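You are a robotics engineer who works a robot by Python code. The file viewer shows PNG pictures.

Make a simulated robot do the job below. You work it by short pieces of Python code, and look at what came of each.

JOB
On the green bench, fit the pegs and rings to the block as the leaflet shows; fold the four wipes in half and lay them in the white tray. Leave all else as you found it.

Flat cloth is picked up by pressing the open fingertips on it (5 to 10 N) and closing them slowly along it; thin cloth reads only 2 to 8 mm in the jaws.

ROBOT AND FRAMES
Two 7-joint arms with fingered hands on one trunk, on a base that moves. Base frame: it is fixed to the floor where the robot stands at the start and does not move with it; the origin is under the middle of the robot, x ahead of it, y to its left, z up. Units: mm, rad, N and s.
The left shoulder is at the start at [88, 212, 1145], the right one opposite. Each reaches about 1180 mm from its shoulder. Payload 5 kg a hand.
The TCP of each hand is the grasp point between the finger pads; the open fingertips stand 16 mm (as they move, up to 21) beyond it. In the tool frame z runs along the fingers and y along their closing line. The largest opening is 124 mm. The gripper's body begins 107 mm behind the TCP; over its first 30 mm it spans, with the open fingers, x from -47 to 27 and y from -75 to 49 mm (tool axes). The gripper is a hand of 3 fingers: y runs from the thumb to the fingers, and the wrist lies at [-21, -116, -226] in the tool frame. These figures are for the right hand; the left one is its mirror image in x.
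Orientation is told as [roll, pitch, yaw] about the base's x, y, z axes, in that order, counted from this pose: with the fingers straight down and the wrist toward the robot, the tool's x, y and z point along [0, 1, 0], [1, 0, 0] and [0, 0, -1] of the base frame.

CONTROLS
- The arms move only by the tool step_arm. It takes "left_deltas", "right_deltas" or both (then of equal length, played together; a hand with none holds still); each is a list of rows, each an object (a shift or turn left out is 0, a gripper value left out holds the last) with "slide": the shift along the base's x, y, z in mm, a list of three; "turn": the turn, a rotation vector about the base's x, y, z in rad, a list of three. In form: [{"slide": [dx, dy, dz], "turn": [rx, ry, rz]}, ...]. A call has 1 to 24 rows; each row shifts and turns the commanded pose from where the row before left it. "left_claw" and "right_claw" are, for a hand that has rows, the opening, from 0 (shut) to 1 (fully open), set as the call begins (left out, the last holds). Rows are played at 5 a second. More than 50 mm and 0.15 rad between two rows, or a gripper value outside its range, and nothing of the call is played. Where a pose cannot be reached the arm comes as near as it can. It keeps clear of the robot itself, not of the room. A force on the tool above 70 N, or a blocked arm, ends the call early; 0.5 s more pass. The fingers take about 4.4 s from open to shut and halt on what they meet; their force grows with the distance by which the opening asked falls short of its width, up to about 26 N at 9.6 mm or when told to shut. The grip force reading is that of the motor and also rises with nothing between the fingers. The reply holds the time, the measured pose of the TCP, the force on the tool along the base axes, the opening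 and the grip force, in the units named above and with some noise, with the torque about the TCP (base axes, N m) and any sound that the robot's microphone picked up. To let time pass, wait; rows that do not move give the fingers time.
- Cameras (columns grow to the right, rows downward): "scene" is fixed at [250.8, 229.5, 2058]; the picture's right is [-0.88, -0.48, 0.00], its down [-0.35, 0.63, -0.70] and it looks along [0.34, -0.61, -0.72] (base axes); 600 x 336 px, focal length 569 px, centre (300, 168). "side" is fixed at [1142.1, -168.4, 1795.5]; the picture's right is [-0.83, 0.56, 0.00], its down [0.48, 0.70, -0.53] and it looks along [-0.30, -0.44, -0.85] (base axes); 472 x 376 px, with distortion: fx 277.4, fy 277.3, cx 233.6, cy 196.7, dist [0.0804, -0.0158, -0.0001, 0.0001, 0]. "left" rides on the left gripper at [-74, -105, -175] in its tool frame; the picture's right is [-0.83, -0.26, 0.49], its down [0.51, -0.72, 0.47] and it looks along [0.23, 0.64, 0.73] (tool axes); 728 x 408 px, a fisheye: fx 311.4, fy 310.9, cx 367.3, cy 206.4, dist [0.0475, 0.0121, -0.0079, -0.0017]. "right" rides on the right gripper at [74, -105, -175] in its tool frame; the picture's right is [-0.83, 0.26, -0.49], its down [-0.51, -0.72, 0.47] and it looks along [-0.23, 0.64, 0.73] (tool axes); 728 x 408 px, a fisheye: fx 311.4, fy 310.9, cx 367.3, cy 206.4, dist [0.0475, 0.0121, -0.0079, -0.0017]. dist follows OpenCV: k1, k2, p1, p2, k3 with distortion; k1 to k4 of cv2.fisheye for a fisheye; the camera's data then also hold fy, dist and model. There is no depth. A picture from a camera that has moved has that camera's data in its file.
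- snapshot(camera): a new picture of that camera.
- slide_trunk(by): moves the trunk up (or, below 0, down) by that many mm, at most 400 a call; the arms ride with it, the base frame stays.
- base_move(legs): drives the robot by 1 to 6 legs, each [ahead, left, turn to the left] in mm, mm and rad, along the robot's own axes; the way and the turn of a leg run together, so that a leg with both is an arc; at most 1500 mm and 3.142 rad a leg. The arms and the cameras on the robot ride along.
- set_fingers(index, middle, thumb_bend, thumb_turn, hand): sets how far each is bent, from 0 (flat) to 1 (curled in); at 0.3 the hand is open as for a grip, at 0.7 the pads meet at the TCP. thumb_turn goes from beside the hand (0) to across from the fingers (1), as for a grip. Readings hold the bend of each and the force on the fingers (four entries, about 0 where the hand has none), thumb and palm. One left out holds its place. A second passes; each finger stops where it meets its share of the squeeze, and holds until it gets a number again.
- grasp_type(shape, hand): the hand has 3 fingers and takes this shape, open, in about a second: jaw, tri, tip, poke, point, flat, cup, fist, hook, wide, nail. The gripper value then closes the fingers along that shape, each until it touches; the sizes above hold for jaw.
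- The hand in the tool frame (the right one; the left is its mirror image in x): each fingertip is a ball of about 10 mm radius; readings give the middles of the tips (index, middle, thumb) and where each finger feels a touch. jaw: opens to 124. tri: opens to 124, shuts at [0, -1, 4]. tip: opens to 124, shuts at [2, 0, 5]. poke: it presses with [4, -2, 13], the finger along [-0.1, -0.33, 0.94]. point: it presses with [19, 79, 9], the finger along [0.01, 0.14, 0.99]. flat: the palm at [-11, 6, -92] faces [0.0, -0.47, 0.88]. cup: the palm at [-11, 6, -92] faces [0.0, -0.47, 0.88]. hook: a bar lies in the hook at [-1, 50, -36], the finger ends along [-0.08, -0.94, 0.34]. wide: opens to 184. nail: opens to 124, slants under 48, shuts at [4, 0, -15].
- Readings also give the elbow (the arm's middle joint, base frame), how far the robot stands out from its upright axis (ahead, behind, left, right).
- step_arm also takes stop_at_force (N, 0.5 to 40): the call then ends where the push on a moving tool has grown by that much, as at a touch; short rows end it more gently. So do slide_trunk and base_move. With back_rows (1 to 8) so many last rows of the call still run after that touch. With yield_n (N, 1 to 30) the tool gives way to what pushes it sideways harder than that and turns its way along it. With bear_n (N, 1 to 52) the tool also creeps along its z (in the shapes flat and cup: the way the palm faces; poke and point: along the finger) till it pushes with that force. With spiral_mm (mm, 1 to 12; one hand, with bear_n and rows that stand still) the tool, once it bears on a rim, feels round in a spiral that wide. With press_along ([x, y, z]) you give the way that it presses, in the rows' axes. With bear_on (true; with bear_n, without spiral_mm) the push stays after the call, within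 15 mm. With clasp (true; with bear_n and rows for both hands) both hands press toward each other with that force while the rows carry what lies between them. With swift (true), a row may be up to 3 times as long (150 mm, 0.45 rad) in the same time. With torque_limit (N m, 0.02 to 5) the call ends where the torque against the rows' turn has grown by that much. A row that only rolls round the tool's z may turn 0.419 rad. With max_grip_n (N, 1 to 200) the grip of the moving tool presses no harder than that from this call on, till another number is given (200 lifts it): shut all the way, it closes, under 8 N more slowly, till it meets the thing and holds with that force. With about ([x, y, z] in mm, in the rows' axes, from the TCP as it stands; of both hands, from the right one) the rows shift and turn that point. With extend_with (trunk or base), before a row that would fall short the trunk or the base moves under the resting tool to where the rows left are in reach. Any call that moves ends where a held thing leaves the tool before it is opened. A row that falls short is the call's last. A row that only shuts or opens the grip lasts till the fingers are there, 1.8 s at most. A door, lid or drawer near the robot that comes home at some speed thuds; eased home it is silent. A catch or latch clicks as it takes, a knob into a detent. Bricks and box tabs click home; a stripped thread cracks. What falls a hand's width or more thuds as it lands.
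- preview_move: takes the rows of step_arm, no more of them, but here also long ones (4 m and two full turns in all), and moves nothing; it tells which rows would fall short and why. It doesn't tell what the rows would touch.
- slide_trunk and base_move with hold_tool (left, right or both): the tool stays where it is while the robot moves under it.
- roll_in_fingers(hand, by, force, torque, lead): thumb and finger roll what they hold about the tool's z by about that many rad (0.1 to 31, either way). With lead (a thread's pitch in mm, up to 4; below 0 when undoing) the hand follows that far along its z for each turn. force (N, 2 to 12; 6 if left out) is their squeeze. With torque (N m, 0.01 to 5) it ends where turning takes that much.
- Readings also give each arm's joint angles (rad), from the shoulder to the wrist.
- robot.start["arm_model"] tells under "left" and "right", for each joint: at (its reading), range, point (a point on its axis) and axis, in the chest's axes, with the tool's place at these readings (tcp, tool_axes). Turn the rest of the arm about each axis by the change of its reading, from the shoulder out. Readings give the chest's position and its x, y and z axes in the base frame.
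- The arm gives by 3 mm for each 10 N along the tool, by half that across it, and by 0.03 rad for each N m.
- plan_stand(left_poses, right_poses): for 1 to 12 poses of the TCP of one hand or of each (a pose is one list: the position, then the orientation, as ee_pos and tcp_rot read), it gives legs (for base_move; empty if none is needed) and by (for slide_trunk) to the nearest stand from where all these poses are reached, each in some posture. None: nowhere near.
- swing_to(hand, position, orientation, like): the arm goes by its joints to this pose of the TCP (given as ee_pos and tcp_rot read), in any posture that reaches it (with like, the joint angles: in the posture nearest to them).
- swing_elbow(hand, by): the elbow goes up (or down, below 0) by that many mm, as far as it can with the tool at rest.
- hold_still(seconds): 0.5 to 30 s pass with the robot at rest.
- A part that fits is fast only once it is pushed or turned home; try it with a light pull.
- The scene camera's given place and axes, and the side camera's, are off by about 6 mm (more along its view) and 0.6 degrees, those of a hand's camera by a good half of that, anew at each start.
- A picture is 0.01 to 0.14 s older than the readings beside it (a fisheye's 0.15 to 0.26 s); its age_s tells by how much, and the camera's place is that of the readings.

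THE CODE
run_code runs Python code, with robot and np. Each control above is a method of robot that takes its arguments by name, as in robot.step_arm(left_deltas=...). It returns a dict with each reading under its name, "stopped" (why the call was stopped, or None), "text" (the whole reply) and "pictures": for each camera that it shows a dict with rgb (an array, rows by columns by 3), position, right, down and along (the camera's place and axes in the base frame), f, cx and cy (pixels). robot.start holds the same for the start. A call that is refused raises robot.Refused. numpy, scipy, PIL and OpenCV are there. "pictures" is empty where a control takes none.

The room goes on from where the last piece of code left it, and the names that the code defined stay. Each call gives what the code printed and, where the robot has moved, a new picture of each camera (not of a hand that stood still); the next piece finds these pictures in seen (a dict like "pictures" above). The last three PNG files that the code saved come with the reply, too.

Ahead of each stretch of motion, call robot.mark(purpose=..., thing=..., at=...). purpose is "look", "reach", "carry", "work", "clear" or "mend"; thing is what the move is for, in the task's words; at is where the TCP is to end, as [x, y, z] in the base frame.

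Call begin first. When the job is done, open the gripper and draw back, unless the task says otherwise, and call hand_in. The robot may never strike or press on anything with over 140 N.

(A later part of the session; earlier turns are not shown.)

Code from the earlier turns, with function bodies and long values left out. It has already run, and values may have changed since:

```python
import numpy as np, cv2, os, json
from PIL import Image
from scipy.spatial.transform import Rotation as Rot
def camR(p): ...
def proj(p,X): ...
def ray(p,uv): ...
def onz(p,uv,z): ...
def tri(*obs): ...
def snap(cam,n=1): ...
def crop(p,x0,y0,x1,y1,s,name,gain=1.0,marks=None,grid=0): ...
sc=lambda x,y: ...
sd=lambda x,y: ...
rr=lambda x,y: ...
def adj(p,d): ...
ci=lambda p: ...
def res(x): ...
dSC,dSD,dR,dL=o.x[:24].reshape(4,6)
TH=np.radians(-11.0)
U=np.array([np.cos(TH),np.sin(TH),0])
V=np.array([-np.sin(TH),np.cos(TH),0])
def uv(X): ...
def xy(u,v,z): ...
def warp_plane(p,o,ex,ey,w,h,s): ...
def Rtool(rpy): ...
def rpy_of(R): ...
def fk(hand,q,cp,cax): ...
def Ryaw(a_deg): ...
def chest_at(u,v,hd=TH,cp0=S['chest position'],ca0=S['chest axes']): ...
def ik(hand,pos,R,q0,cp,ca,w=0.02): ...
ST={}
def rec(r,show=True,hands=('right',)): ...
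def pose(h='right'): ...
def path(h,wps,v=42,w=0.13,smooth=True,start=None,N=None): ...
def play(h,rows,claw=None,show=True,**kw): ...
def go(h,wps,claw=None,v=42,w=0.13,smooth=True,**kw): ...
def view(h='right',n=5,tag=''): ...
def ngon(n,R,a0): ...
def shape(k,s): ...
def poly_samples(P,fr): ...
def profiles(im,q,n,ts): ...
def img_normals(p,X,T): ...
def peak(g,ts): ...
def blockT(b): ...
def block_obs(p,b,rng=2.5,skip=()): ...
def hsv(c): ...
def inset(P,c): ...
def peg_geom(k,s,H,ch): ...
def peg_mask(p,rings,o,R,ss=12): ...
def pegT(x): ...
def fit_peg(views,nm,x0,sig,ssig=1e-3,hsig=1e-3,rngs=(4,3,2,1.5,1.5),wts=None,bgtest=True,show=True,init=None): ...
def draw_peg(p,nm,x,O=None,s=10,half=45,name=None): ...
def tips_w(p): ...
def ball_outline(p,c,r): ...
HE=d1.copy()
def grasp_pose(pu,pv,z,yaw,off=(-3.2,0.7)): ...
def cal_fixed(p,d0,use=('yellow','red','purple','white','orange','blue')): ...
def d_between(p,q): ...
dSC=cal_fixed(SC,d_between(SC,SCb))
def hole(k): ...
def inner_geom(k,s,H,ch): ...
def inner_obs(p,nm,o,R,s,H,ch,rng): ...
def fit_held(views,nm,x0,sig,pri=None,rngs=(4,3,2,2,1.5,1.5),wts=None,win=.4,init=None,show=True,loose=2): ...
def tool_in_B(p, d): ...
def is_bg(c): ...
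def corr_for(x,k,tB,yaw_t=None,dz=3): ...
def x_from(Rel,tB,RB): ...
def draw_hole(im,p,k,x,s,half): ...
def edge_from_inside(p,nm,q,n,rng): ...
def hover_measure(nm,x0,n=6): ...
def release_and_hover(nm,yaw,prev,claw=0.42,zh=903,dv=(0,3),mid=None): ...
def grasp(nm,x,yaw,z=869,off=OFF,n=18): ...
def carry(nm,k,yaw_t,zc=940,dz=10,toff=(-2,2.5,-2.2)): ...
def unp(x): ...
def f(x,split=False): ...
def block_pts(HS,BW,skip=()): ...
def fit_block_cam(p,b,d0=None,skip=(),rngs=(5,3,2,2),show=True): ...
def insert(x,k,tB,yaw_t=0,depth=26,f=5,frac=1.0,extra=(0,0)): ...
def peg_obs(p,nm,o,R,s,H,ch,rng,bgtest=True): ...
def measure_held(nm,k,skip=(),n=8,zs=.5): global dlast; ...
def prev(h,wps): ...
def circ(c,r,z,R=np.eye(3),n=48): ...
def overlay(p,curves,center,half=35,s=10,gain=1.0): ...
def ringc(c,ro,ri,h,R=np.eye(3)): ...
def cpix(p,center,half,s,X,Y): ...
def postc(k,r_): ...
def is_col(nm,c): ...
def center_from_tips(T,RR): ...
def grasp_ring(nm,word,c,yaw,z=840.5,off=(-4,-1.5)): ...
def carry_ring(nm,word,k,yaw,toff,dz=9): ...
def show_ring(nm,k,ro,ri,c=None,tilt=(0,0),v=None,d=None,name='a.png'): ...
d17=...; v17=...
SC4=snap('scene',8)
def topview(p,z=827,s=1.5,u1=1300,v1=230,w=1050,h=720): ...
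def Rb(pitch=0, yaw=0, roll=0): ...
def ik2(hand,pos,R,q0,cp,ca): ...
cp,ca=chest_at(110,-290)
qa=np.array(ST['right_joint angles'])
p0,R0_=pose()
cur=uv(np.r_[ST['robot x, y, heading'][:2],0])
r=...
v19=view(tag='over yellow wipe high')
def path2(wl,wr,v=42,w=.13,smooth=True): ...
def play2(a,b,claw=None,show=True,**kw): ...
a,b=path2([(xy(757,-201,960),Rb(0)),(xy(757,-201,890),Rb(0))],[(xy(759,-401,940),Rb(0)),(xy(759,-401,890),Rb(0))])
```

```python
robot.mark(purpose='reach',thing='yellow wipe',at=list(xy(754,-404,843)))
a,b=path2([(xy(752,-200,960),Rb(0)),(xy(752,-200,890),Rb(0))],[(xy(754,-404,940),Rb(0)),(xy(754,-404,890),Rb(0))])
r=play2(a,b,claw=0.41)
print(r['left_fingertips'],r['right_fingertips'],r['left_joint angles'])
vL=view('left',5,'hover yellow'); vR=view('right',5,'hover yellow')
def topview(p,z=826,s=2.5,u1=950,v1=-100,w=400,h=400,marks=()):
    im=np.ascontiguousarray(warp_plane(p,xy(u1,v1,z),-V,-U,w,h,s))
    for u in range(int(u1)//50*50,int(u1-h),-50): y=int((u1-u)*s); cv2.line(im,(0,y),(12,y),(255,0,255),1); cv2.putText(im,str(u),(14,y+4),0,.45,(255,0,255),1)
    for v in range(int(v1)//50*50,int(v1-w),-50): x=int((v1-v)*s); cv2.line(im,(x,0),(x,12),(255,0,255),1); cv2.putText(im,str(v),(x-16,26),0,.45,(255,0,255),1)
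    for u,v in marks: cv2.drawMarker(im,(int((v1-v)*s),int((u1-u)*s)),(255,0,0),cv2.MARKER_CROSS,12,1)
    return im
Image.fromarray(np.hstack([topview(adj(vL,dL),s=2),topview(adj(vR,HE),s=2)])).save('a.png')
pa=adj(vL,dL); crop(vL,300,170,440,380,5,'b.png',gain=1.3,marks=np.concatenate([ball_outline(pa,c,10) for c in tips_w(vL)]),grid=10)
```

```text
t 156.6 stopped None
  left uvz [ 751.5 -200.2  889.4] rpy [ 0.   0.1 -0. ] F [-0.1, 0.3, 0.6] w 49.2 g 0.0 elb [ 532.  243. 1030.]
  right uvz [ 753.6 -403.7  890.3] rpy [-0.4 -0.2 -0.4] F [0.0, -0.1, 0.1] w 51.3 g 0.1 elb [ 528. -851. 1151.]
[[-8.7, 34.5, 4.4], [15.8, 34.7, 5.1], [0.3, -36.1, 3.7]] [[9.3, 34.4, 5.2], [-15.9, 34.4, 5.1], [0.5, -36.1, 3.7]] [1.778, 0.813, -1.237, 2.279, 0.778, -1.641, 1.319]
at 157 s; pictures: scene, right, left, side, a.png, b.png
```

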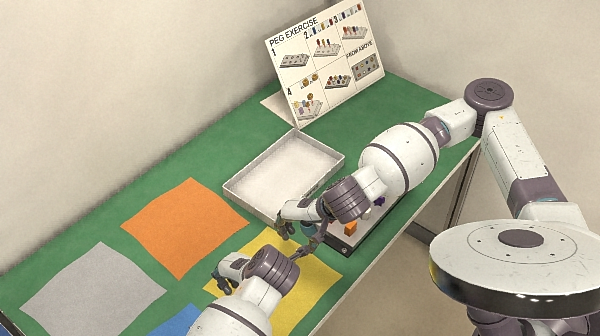

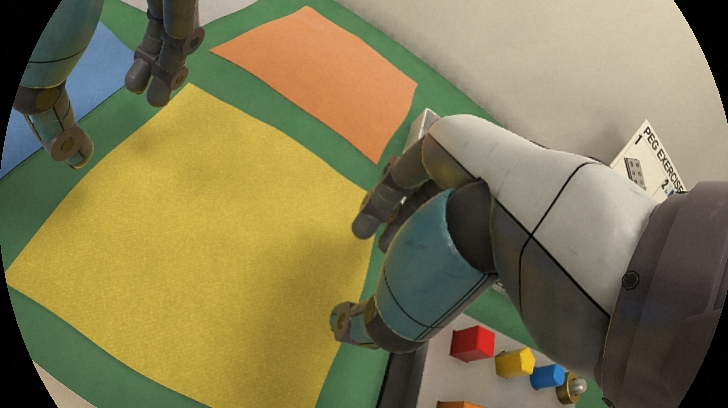

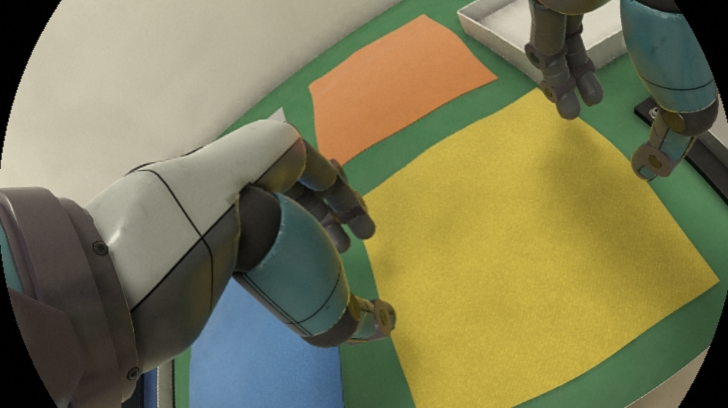

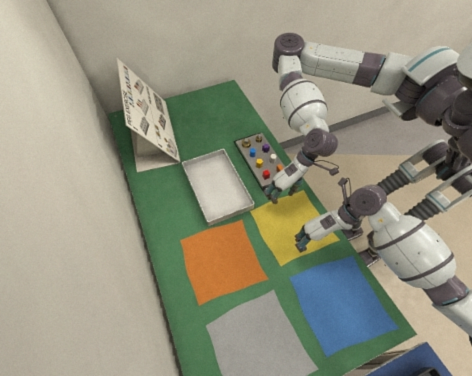

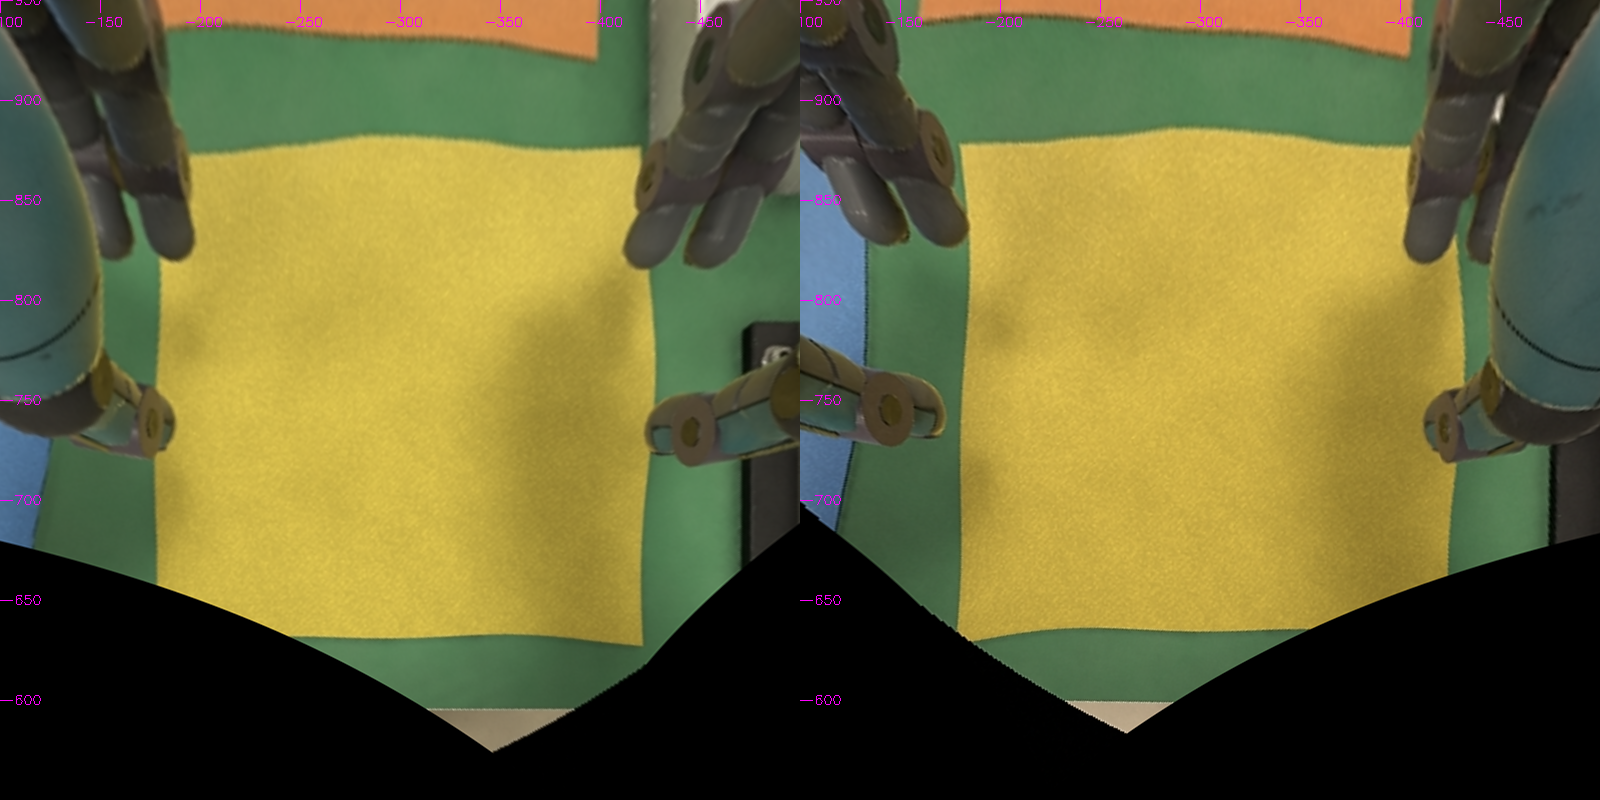

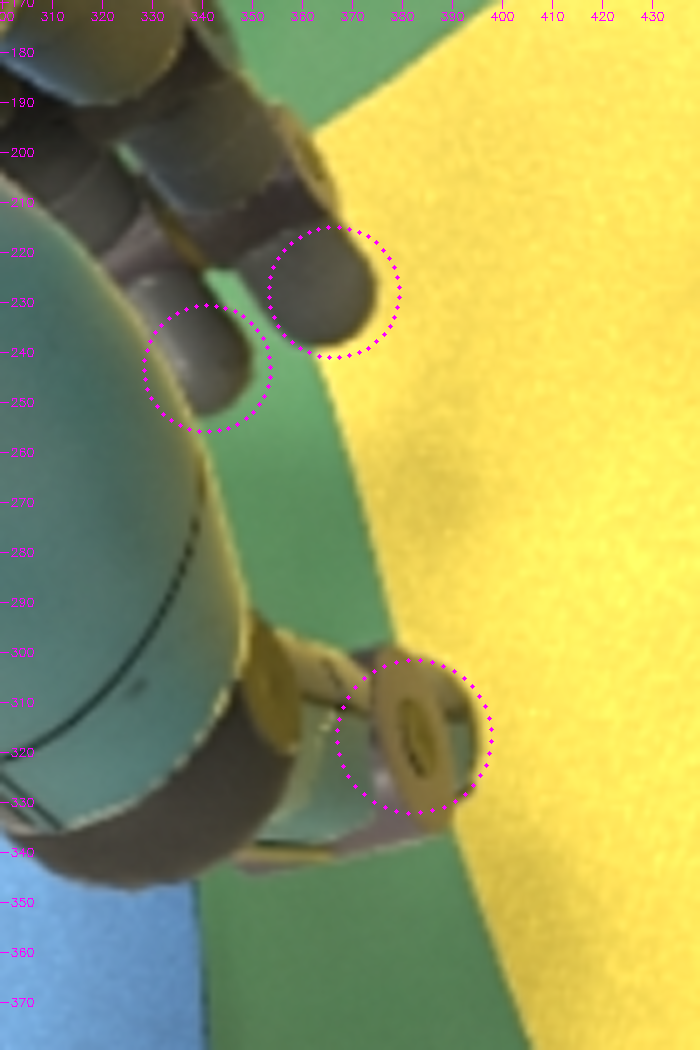

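```python
HL=dL+np.r_[2.3,1.1,0,0,0,0]
robot.mark(purpose='reach',thing='yellow wipe',at=list(xy(754,-404,843)))
a,b=path2([(xy(750.7,-205,865),Rb(0)),(xy(750.7,-205,851),Rb(0))],[(xy(753.8,-404,865),Rb(0)),(xy(753.8,-404,851),Rb(0))],v=16,smooth=False)
r=play2(a,b)
r=play2([{}]*4,[{}]*4,bear_n=7)
for h in('left','right'): print(r[h+'_finger forces'],r[h+'_fingertips'],r.get(h+'_mean force'))
print(r['text'][-300:])
```

```text
t 157.5 stopped None
  left uvz [ 751.9 -204.9  851.1] rpy [ 0.   0.1 -0. ] F [-0.6, -0.2, 0.8] w 49.2 g 0.2 elb [ 528.  241. 1013.]
  right uvz [ 754.9 -404.6  850. ] rpy [0.  0.2 0.1] F [0.2, 0.0, 0.2] w 51.3 g 0.1 elb [ 527. -851. 1132.]
t 158.7 stopped None
  left uvz [ 751.8 -205.3  842.4] rpy [ 0.  0. -0.] F [-0.1, 0.0, 0.6] w 49.2 g 0.0 elb [ 526.  241. 1009.]
  right uvz [ 754.8 -403.9  840.3] rpy [0.  0.1 0.1] F [0.1, 0.1, 1.0] w 51.3 g 0.1 elb [ 529. -850. 1126.]
[0.0, 0.0, 0.0, 0.0, 0.0, 0.0] [[-8.7, 34.5, 4.4], [15.8, 34.7, 5.1], [0.3, -36.1, 3.7]] [0.0, -0.08, 0.72]
[0.1, 0.0, 0.0, 0.1, 0.0, 0.0] [[9.3, 34.4, 5.2], [-15.9, 34.4, 5.1], [0.5, -36.1, 3.7]] [0.13, -0.06, 0.3]
about the tool's z of: [1.571, -4.189]
trunk travel left (down, up): [-339.0, 225.0]
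robot x, y, heading: [48.6, -305.1, -0.189]
stands out: [720.0, 290.0, 620.0, 640.0]
chest position: [121.0, -321.4, 1157.5]
chest axes: [[0.8219, -0.1611, -0.5465], [0.1923, 0.9813, 0.0], [0.5362, -0.1051, 0.8375]]
at 159 s; pictures: scene, right, left, side
```

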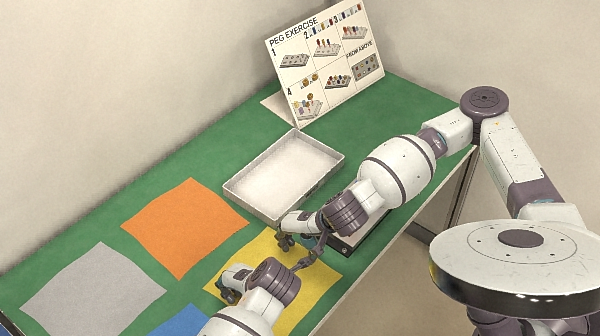

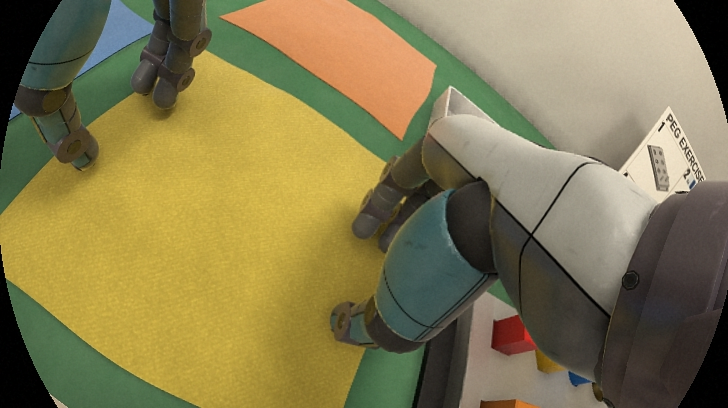

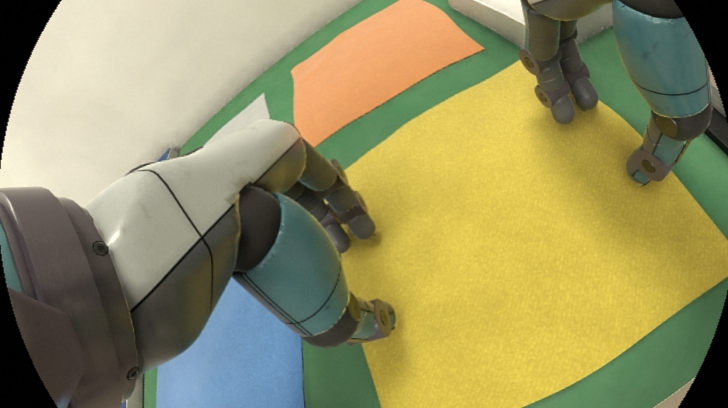

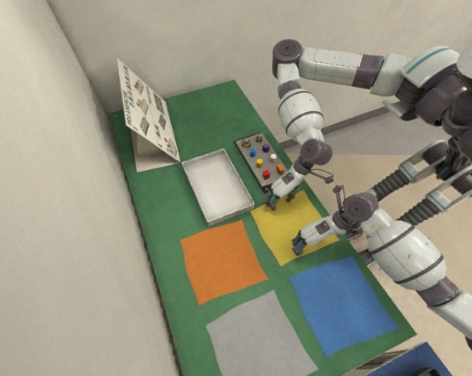

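```python
r=play2([{}]*8,[{}]*8,bear_n=7)
for h in('left','right'): print(r[h+'_finger forces'],r[h+'_fingertips'],r.get(h+'_mean force'),r.get(h+'_touch'),r[h+'_ft_torque'])
```

```text
t 160.8 stopped None
  left uvz [ 751.2 -204.9  835.6] rpy [-0.1 -0.2  0.1] F [-0.5, 1.2, 6.0] w 51.3 g 0.1 elb [ 523.  241. 1004.]
  right uvz [ 754.7 -404.2  840.1] rpy [ 0.2  0.  -0. ] F [0.9, -0.8, 6.7] w 49.8 g 0.2 elb [ 527. -851. 1125.]
[0.0, 0.1, 0.0, 0.0, 2.0, 0.0] [[-9.1, 35.3, 4.7], [16.2, 34.8, 4.1], [0.3, -36.1, 3.7]] [-0.3, 0.12, 4.48] [None, None, [-5.2, -41.6, 16.2]] [-0.03, -0.02, 0.08]
[0.0, 0.0, 0.0, 0.1, 0.0, 0.0] [[9.3, 34.4, 5.2], [-15.9, 34.4, 5.1], [-0.7, -36.0, 3.9]] [0.63, -0.69, 6.52] None [-0.05, -0.02, -0.01]
at 161 s; pictures: scene, left, side
```

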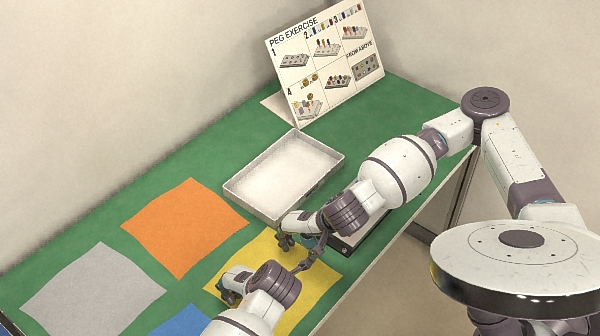

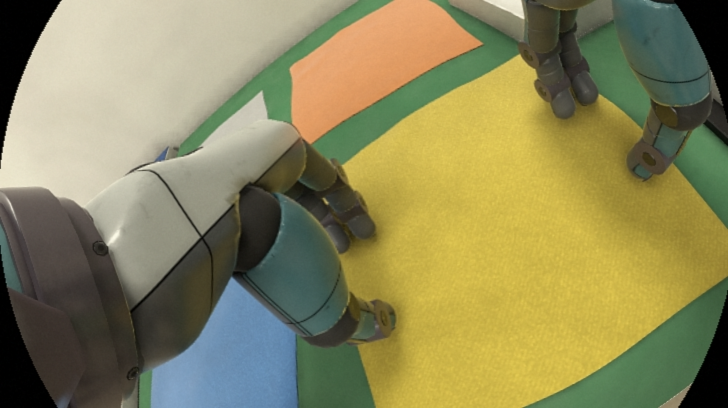

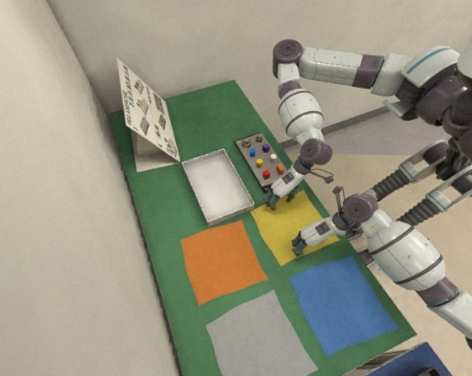

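```python
robot.mark(purpose='work',thing='yellow wipe',at=list(pose()[0]))
r=play2([{}]*11,[{}]*11,claw=0.0,bear_n=7,max_grip_n=20)
for h in('left','right'): print(r[h+'_finger forces'],r[h+'_fingertips'],r.get(h+'_mean force'),r.get(h+'_touch'),r[h+'_ft_torque'])
```

```text
t 168.0 stopped None
  left uvz [ 750.9 -205.9  836.3] rpy [-0.2 -0.2 -0. ] F [-1.8, -1.3, 7.6] w 2.4 g 20.0 elb [ 523.  241. 1004.]
  right uvz [ 754.4 -403.4  838.9] rpy [ 0.4 -0.2  0.3] F [0.7, 1.6, 5.1] w 13.5 g 19.9 elb [ 527. -851. 1123.]
[0.0, 0.0, 0.0, 0.1, 0.1, 0.0] [[-8.9, 15.2, 4.2], [16.0, 14.5, 3.7], [-0.9, -5.4, 3.3]] [-1.73, -1.22, 6.94] None [0.0, 0.02, 0.02]
[0.1, 0.0, 0.0, 0.0, 0.1, 0.0] [[8.3, 19.2, 5.1], [-16.1, 29.9, 3.0], [1.5, 1.2, 0.4]] [0.4, 1.14, 7.06] None [0.0, -0.14, 0.08]
at 168 s; pictures: scene, right, left, side
```

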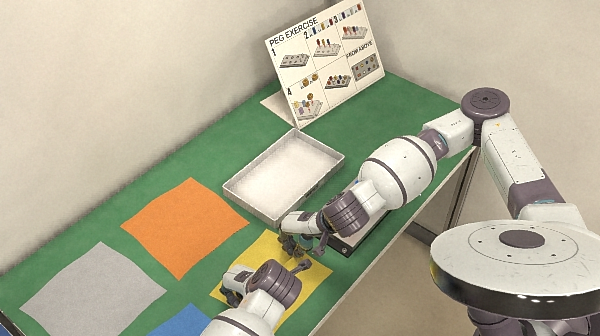

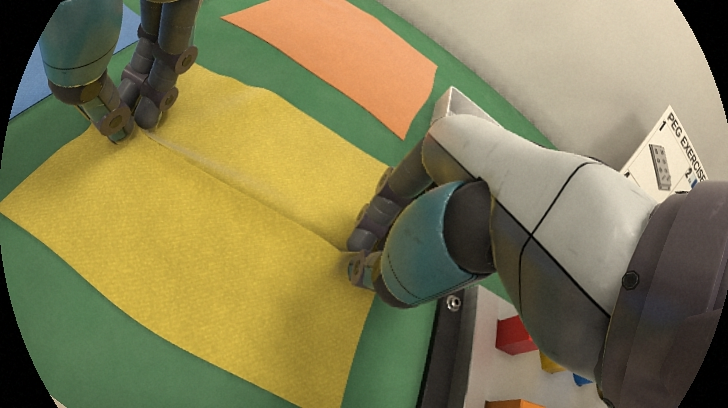

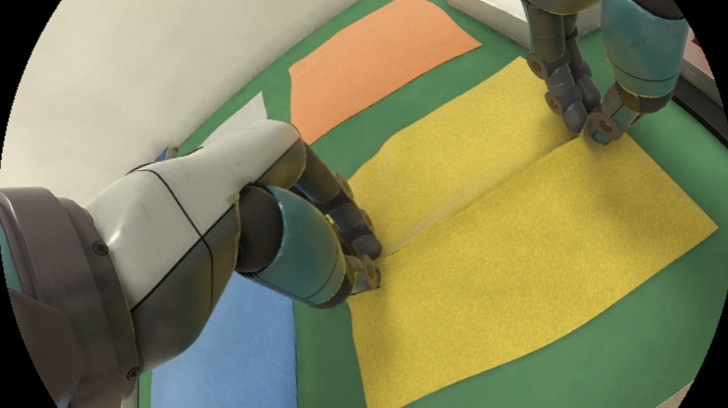

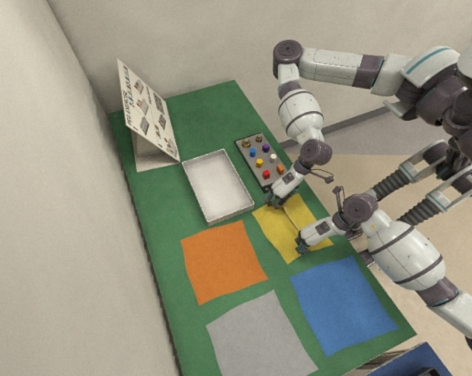

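```python
vL=view('left',5,'pinch yellow'); vR=view('right',5,'pinch yellow')
Image.fromarray(np.hstack([topview(adj(vL,HL),s=2,z=822),topview(adj(vR,HE),s=2,z=825)])).save('a.png')
Image.fromarray(np.vstack([np.hstack([crop(vL,320,200,440,320,6,None,gain=1.3),crop(vL,530,70,650,190,6,None,gain=1.3)]),np.hstack([crop(vR,70,60,190,180,6,None,gain=1.3),crop(vR,290,190,410,310,6,None,gain=1.3)])])).save('b.png')
```

```text
at 168 s; pictures: a.png, b.png
```

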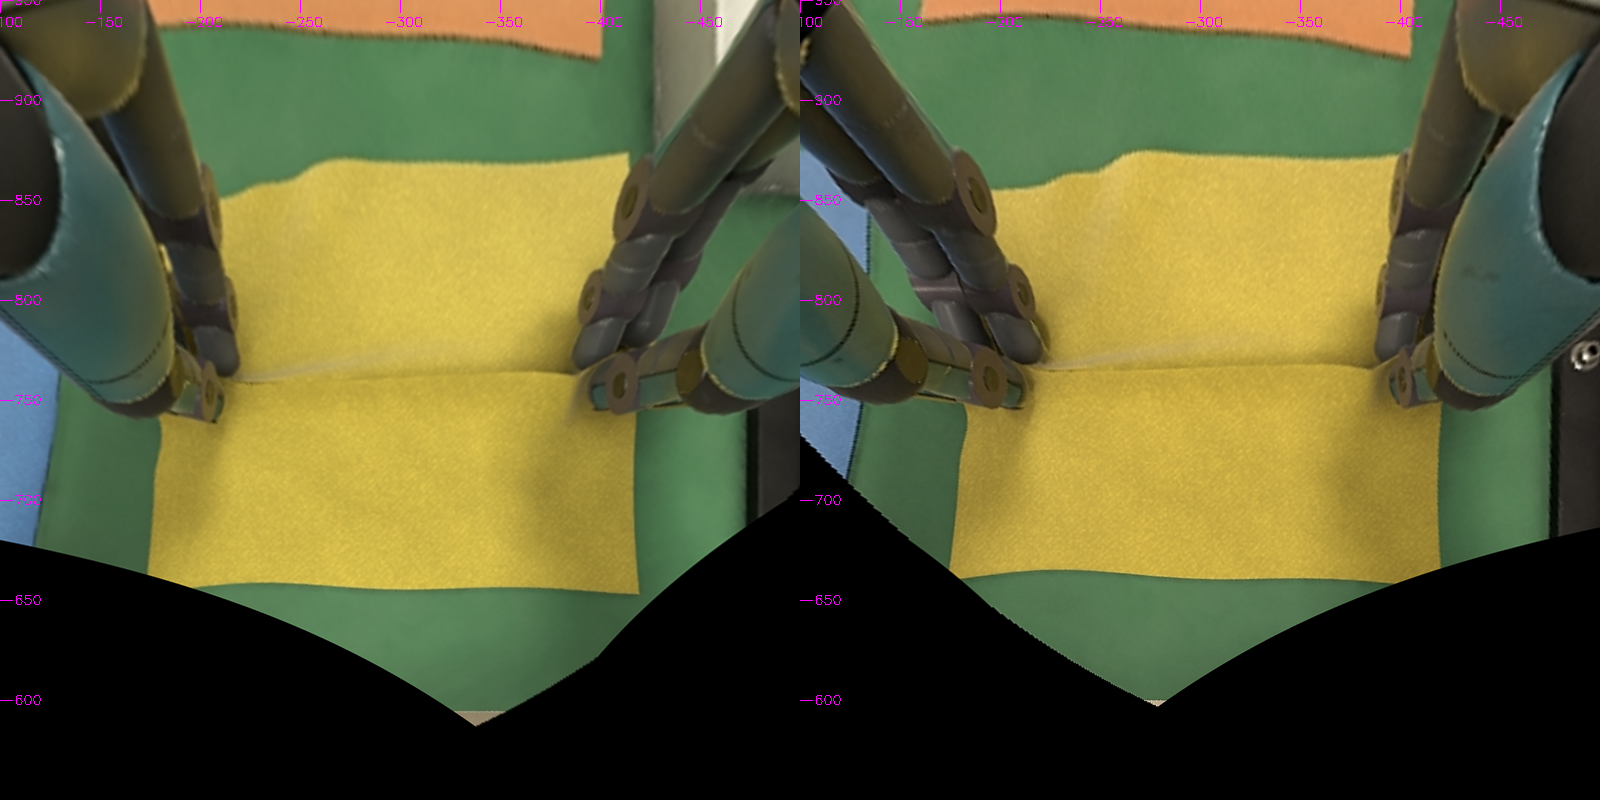

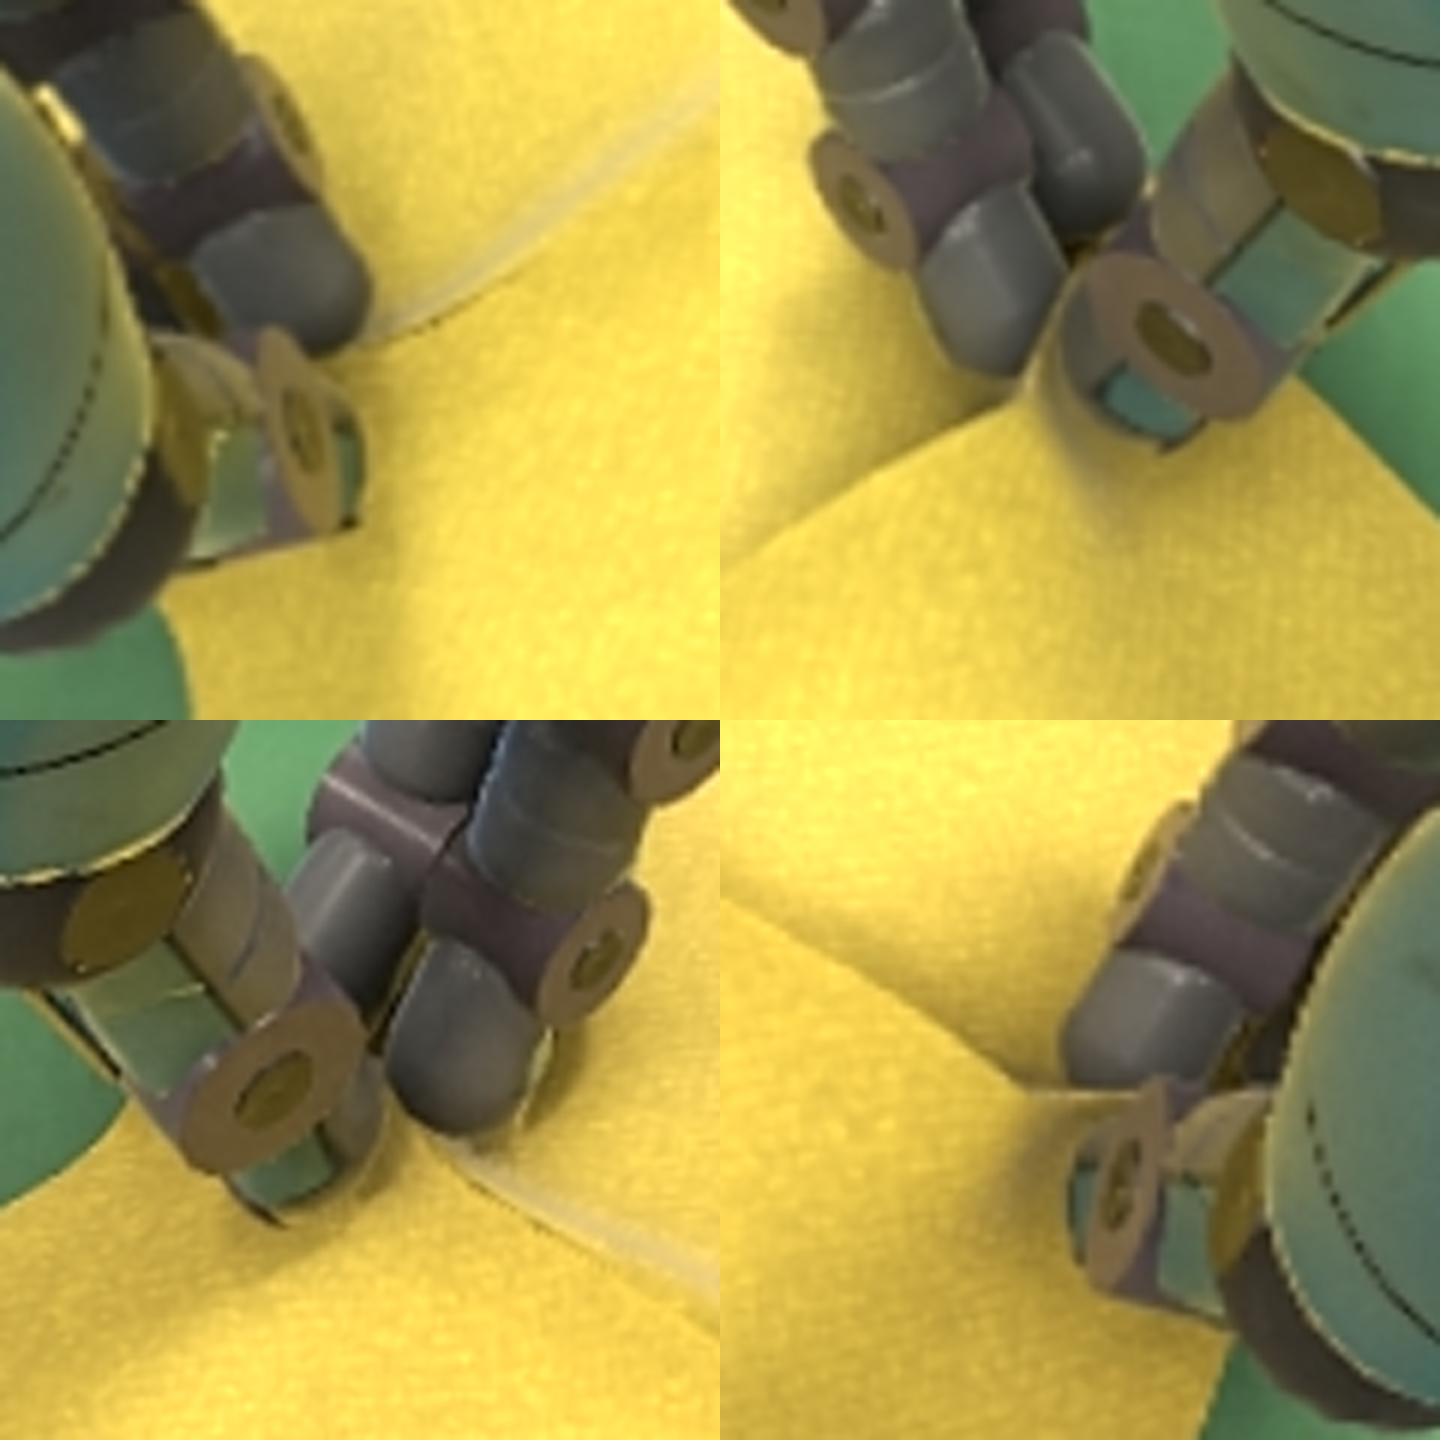

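```python
robot.mark(purpose='work',thing='yellow wipe',at=list(pose()[0]+[0,0,150]))
rows=[dict(slide=[0,0,float(z)]) for z in (4,6,8,10,12)]
r=play2(rows,rows)
for h in('left','right'): print(r[h+'_finger forces'],r[h+'_fingertips'],r.get(h+'_touch'))
```

```text
t 169.5 stopped None
  left uvz [ 751.  -205.3  872.6] rpy [-0.1  0.  -0. ] F [-0.1, -0.8, 0.3] w 2.4 g 20.0 elb [ 531.  239. 1017.]
  right uvz [ 753.6 -403.5  875.6] rpy [0.3 0.2 0.2] F [0.3, 1.1, 0.0] w 11.7 g 20.1 elb [ 525. -853. 1142.]
[0.0, 0.0, 0.0, 0.0, 0.0, 0.0] [[-8.9, 15.2, 4.2], [16.0, 14.5, 3.7], [0.1, -4.4, 2.6]] None
[0.0, 0.0, 0.0, 0.0, 0.1, 0.0] [[8.3, 19.2, 5.1], [-14.8, 27.2, 2.7], [1.7, 1.9, 0.9]] None
at 170 s; pictures: scene, right, left, side
```

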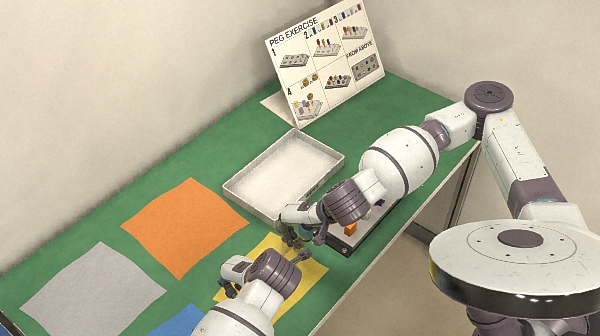

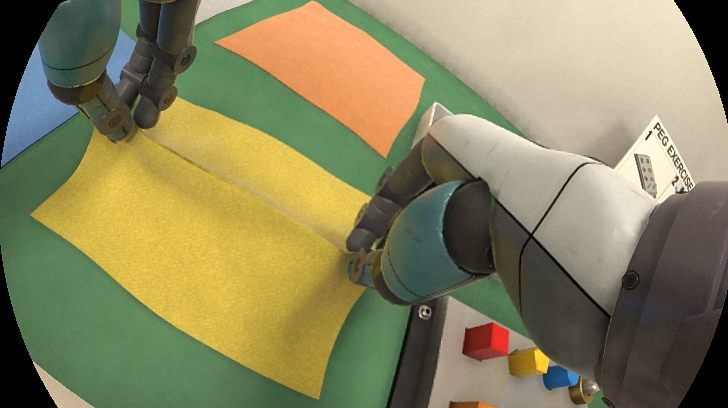

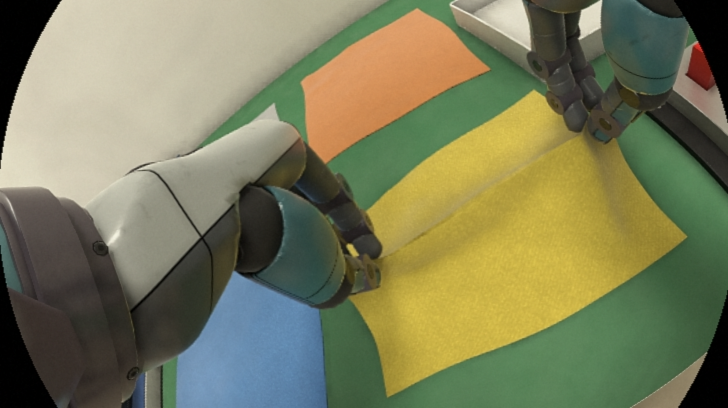

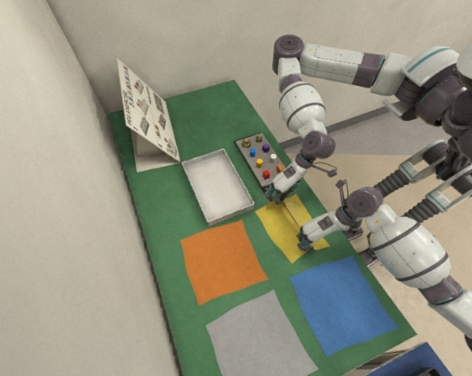

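```python
rows=[dict(slide=[0,0,float(z)]) for z in (12,18,22,24,24,20,12,6)]
r=play2(rows,rows)
vL=view('left',4,'hang yellow'); vR=view('right',4,'hang yellow'); SCh=snap('scene',4); SDh=snap('side',4)
Image.fromarray(np.hstack([crop(SCh,190,150,350,310,5,None),crop(SDh,225,150,385,310,5,None)])).save('a.png')
```

```text
t 171.7 stopped None
  left uvz [ 751.8 -205.4 1010.7] rpy [ 0.  0. -0.] F [-0.3, -0.8, 0.1] w 2.4 g 20.1 elb [ 561.  226. 1087.]
  right uvz [ 754.2 -403.8 1014.6] rpy [0.5 0.2 0.2] F [0.2, 0.9, -0.1] w 9.9 g 19.5 elb [ 520. -854. 1208.]
at 174 s; pictures: scene, right, left, side, a.png
```

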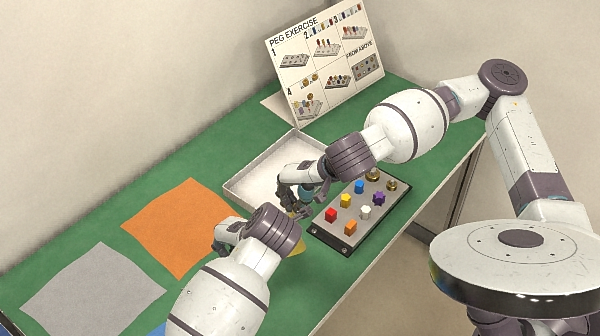

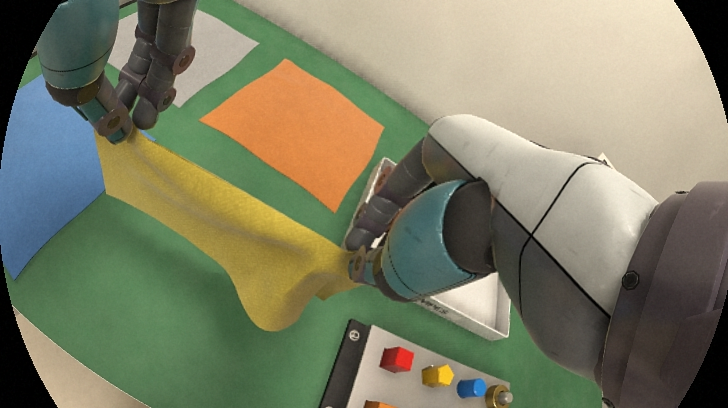

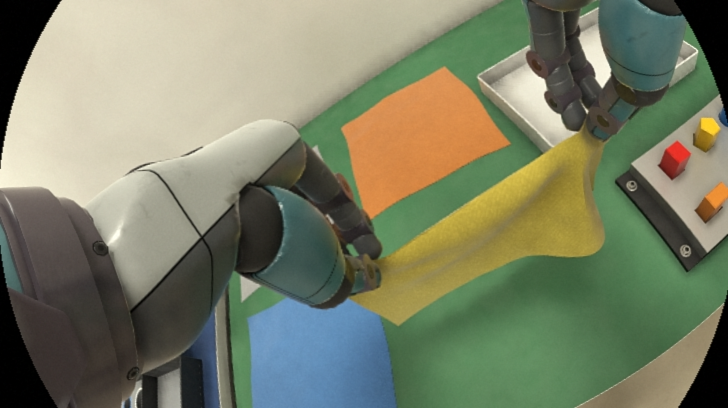

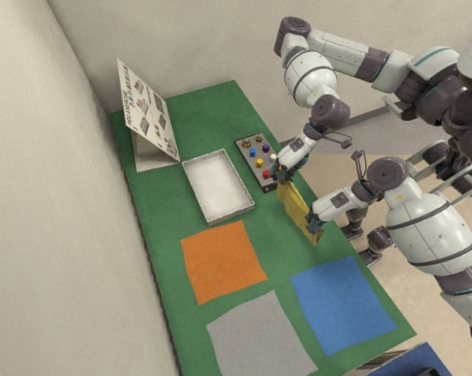

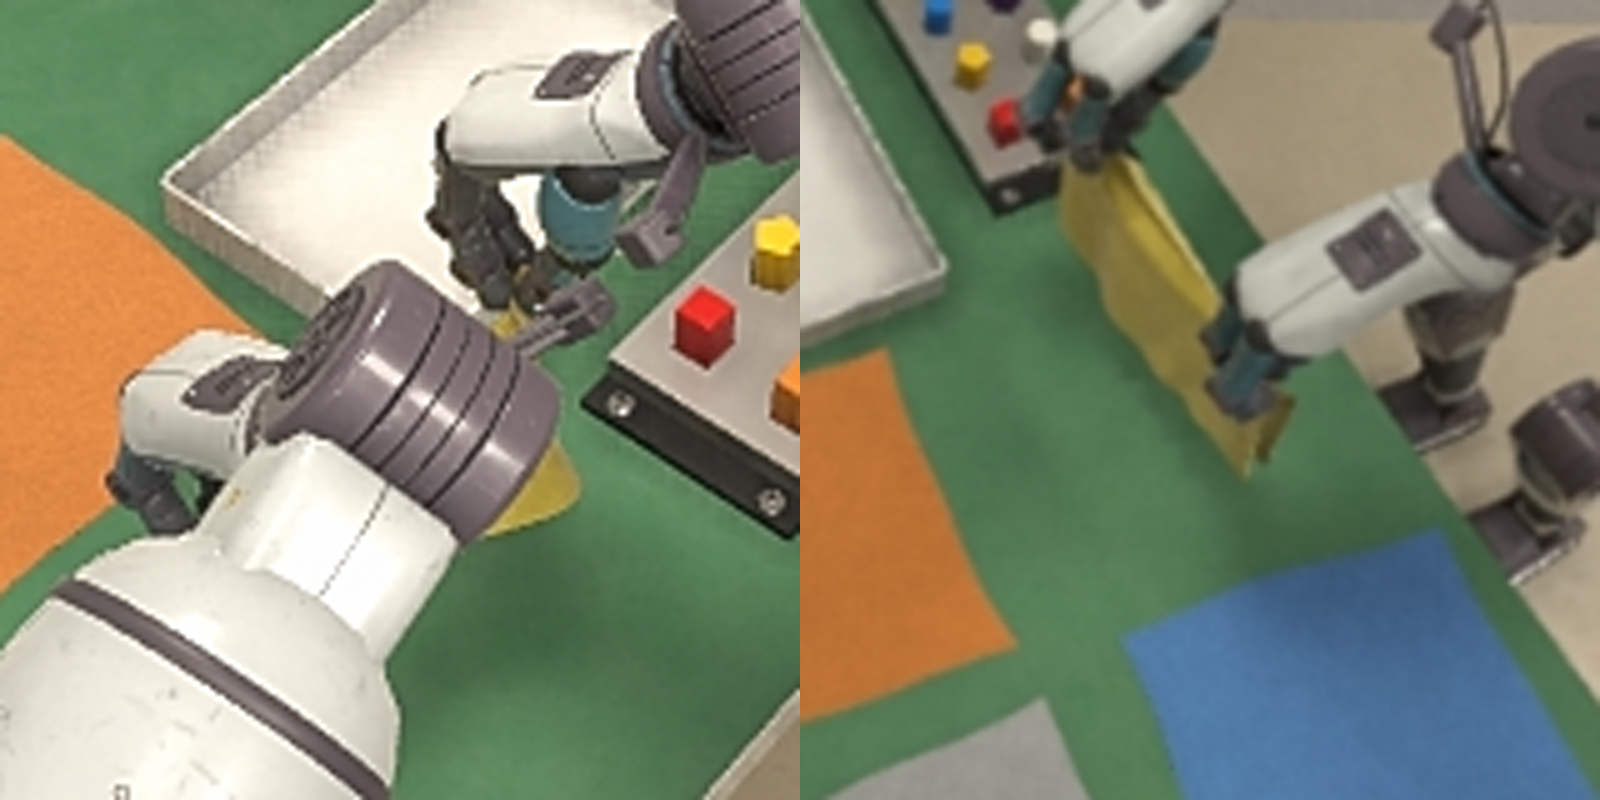

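```python
pL=adj(vL,HL); pR=adj(vR,HE)
X,e=tri((pL,(398,324.5)),(pR,(105.5,192))); print('near-left corner',uv(X),e)
X,e=tri((pL,(598,250)),(pR,(272,330))); print('flute',uv(X),e)
for nm,p in(('L',pL),('R',pR)): print(nm,uv(p['position']))
print('tray rim L view',uv(onz(pL,[(478,76),(602,8),(697,52)],854)),'R view',uv(onz(pR,[(385,158),(509,328)],857)))
Image.fromarray(np.hstack([crop(vL,340,110,620,340,3,None),crop(vR,80,110,360,340,3,None)])).save('a.png')
Image.fromarray(np.hstack([topview(adj(v17,d17),z=858,u1=1100,v1=-400,w=400,h=300,s=2),topview(adj(SC4,dSC),z=858,u1=1100,v1=-400,w=400,h=300,s=2)])).save('b.png')
```

```text
near-left corner [ 741.609 -178.703  905.169] [2.6, 2.6]
flute [ 717.064 -382.694  880.705] [2.1, 2.1]
L [ 644.257 -279.957 1186.562]
R [ 652.512 -336.512 1186.861]
tray rim L view [[1053.535 -431.987  854.   ]
 [1049.055 -719.288  854.   ]
 [ 857.019 -741.47   854.   ]] R view [[1049.983 -436.777  857.   ]
 [ 868.354 -746.687  857.   ]]
at 174 s; pictures: a.png, b.png
```

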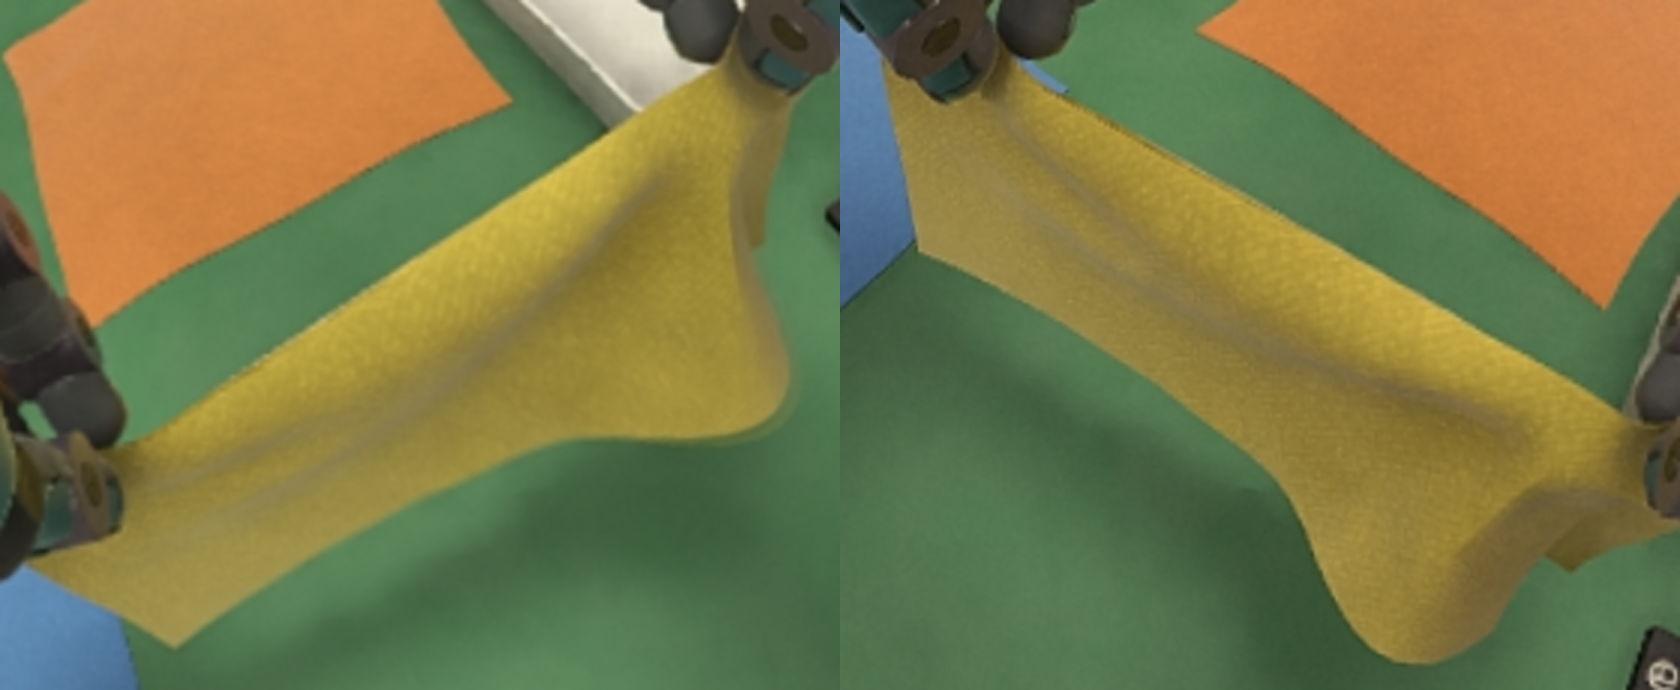

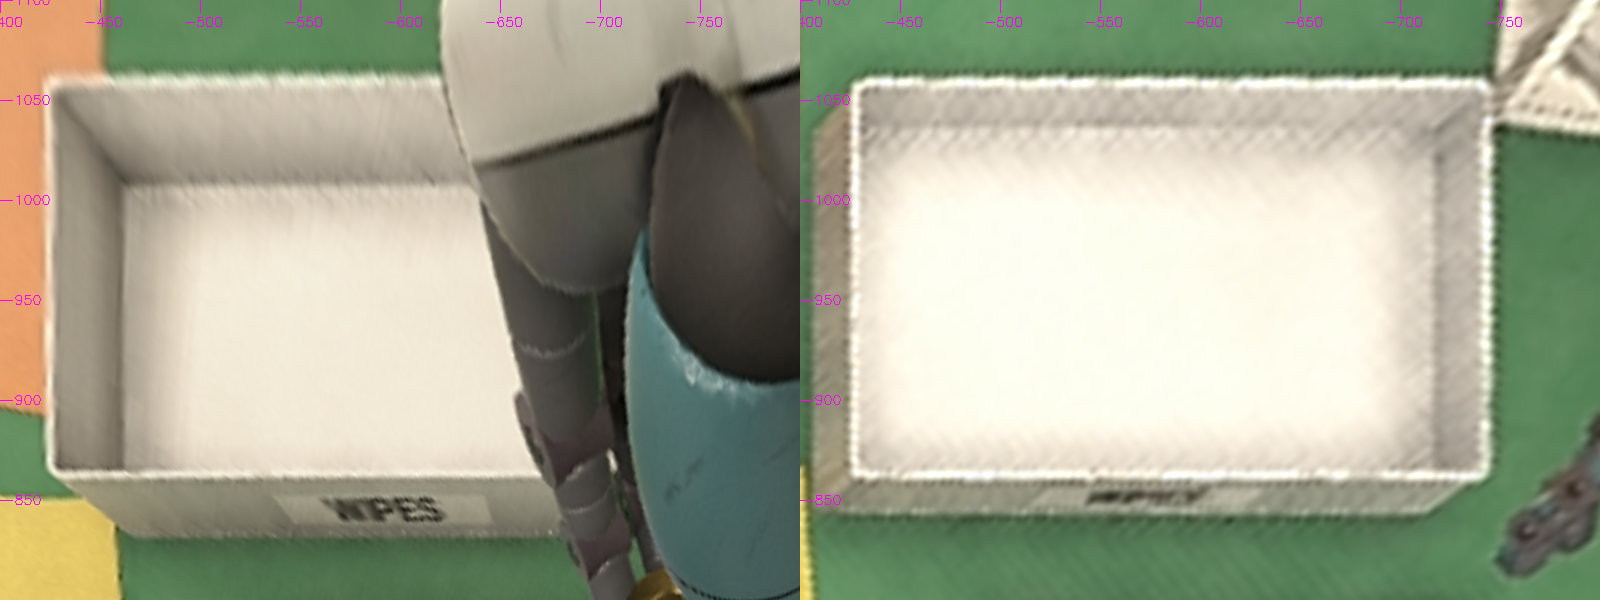

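```python
def both(wps,v=42,w=.1,smooth=True,ref=None):
    # waypoints (u,v,z,pitch[,speed]) for the middle between the hands; each hand keeps its offset from it
    pl,Rl=pose('left'); pr,Rr=pose('right'); c=(pl+pr)/2; ol,or_=pl-c,pr-c
    if ref is not None: ol,or_=ref
    wl=[(xy(*w_[:3])+ol,Rb(w_[3]))+tuple(w_[4:]) for w_ in wps]; wr=[(xy(*w_[:3])+or_,Rb(w_[3]))+tuple(w_[4:]) for w_ in wps]
    return path2(wl,wr,v,w,smooth)
def prev2(a,b,k=3):
    def merge(rows):
        out=[]
        for i in range(0,len(rows),k):
            R=Rot.identity(); s_=np.zeros(3)
            for r_ in rows[i:i+k]: s_+=r_.get('slide',[0,0,0]); R=Rot.from_rotvec(r_.get('turn',[0,0,0]))*R
            out.append(dict(slide=[float(x) for x in s_],turn=[float(x) for x in R.as_rotvec()]))
        return out
    print(len(a),robot.preview_move(left_deltas=merge(a),right_deltas=merge(b))['text'][:900])
plan=[(800,-330,1013,-2,30),(1040,-575,1013,-15,36),(1085,-589,1005,-15,20),(1085,-589,965,-15,16),(1050,-589,953,-15,16),(1008,-589,938,-15,16),(972,-589,900,-15,16),(942,-589,868,-15,16),(905,-589,853,-15,14)]
a,b=both(plan); prev2(a,b)
```

```text
33 every row is in reach
left fingertips at the last pose, as now bent (base frame): [[807.0, -664.0, 851.0], [811.0, -640.0, 851.0], [790.0, -652.0, 847.0]]
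right fingertips at the last pose, as now bent (base frame): [[780.0, -844.0, 854.0], [781.0, -868.0, 858.0], [762.0, -848.0, 853.0]]
at 174 s; pictures: scene, side
```

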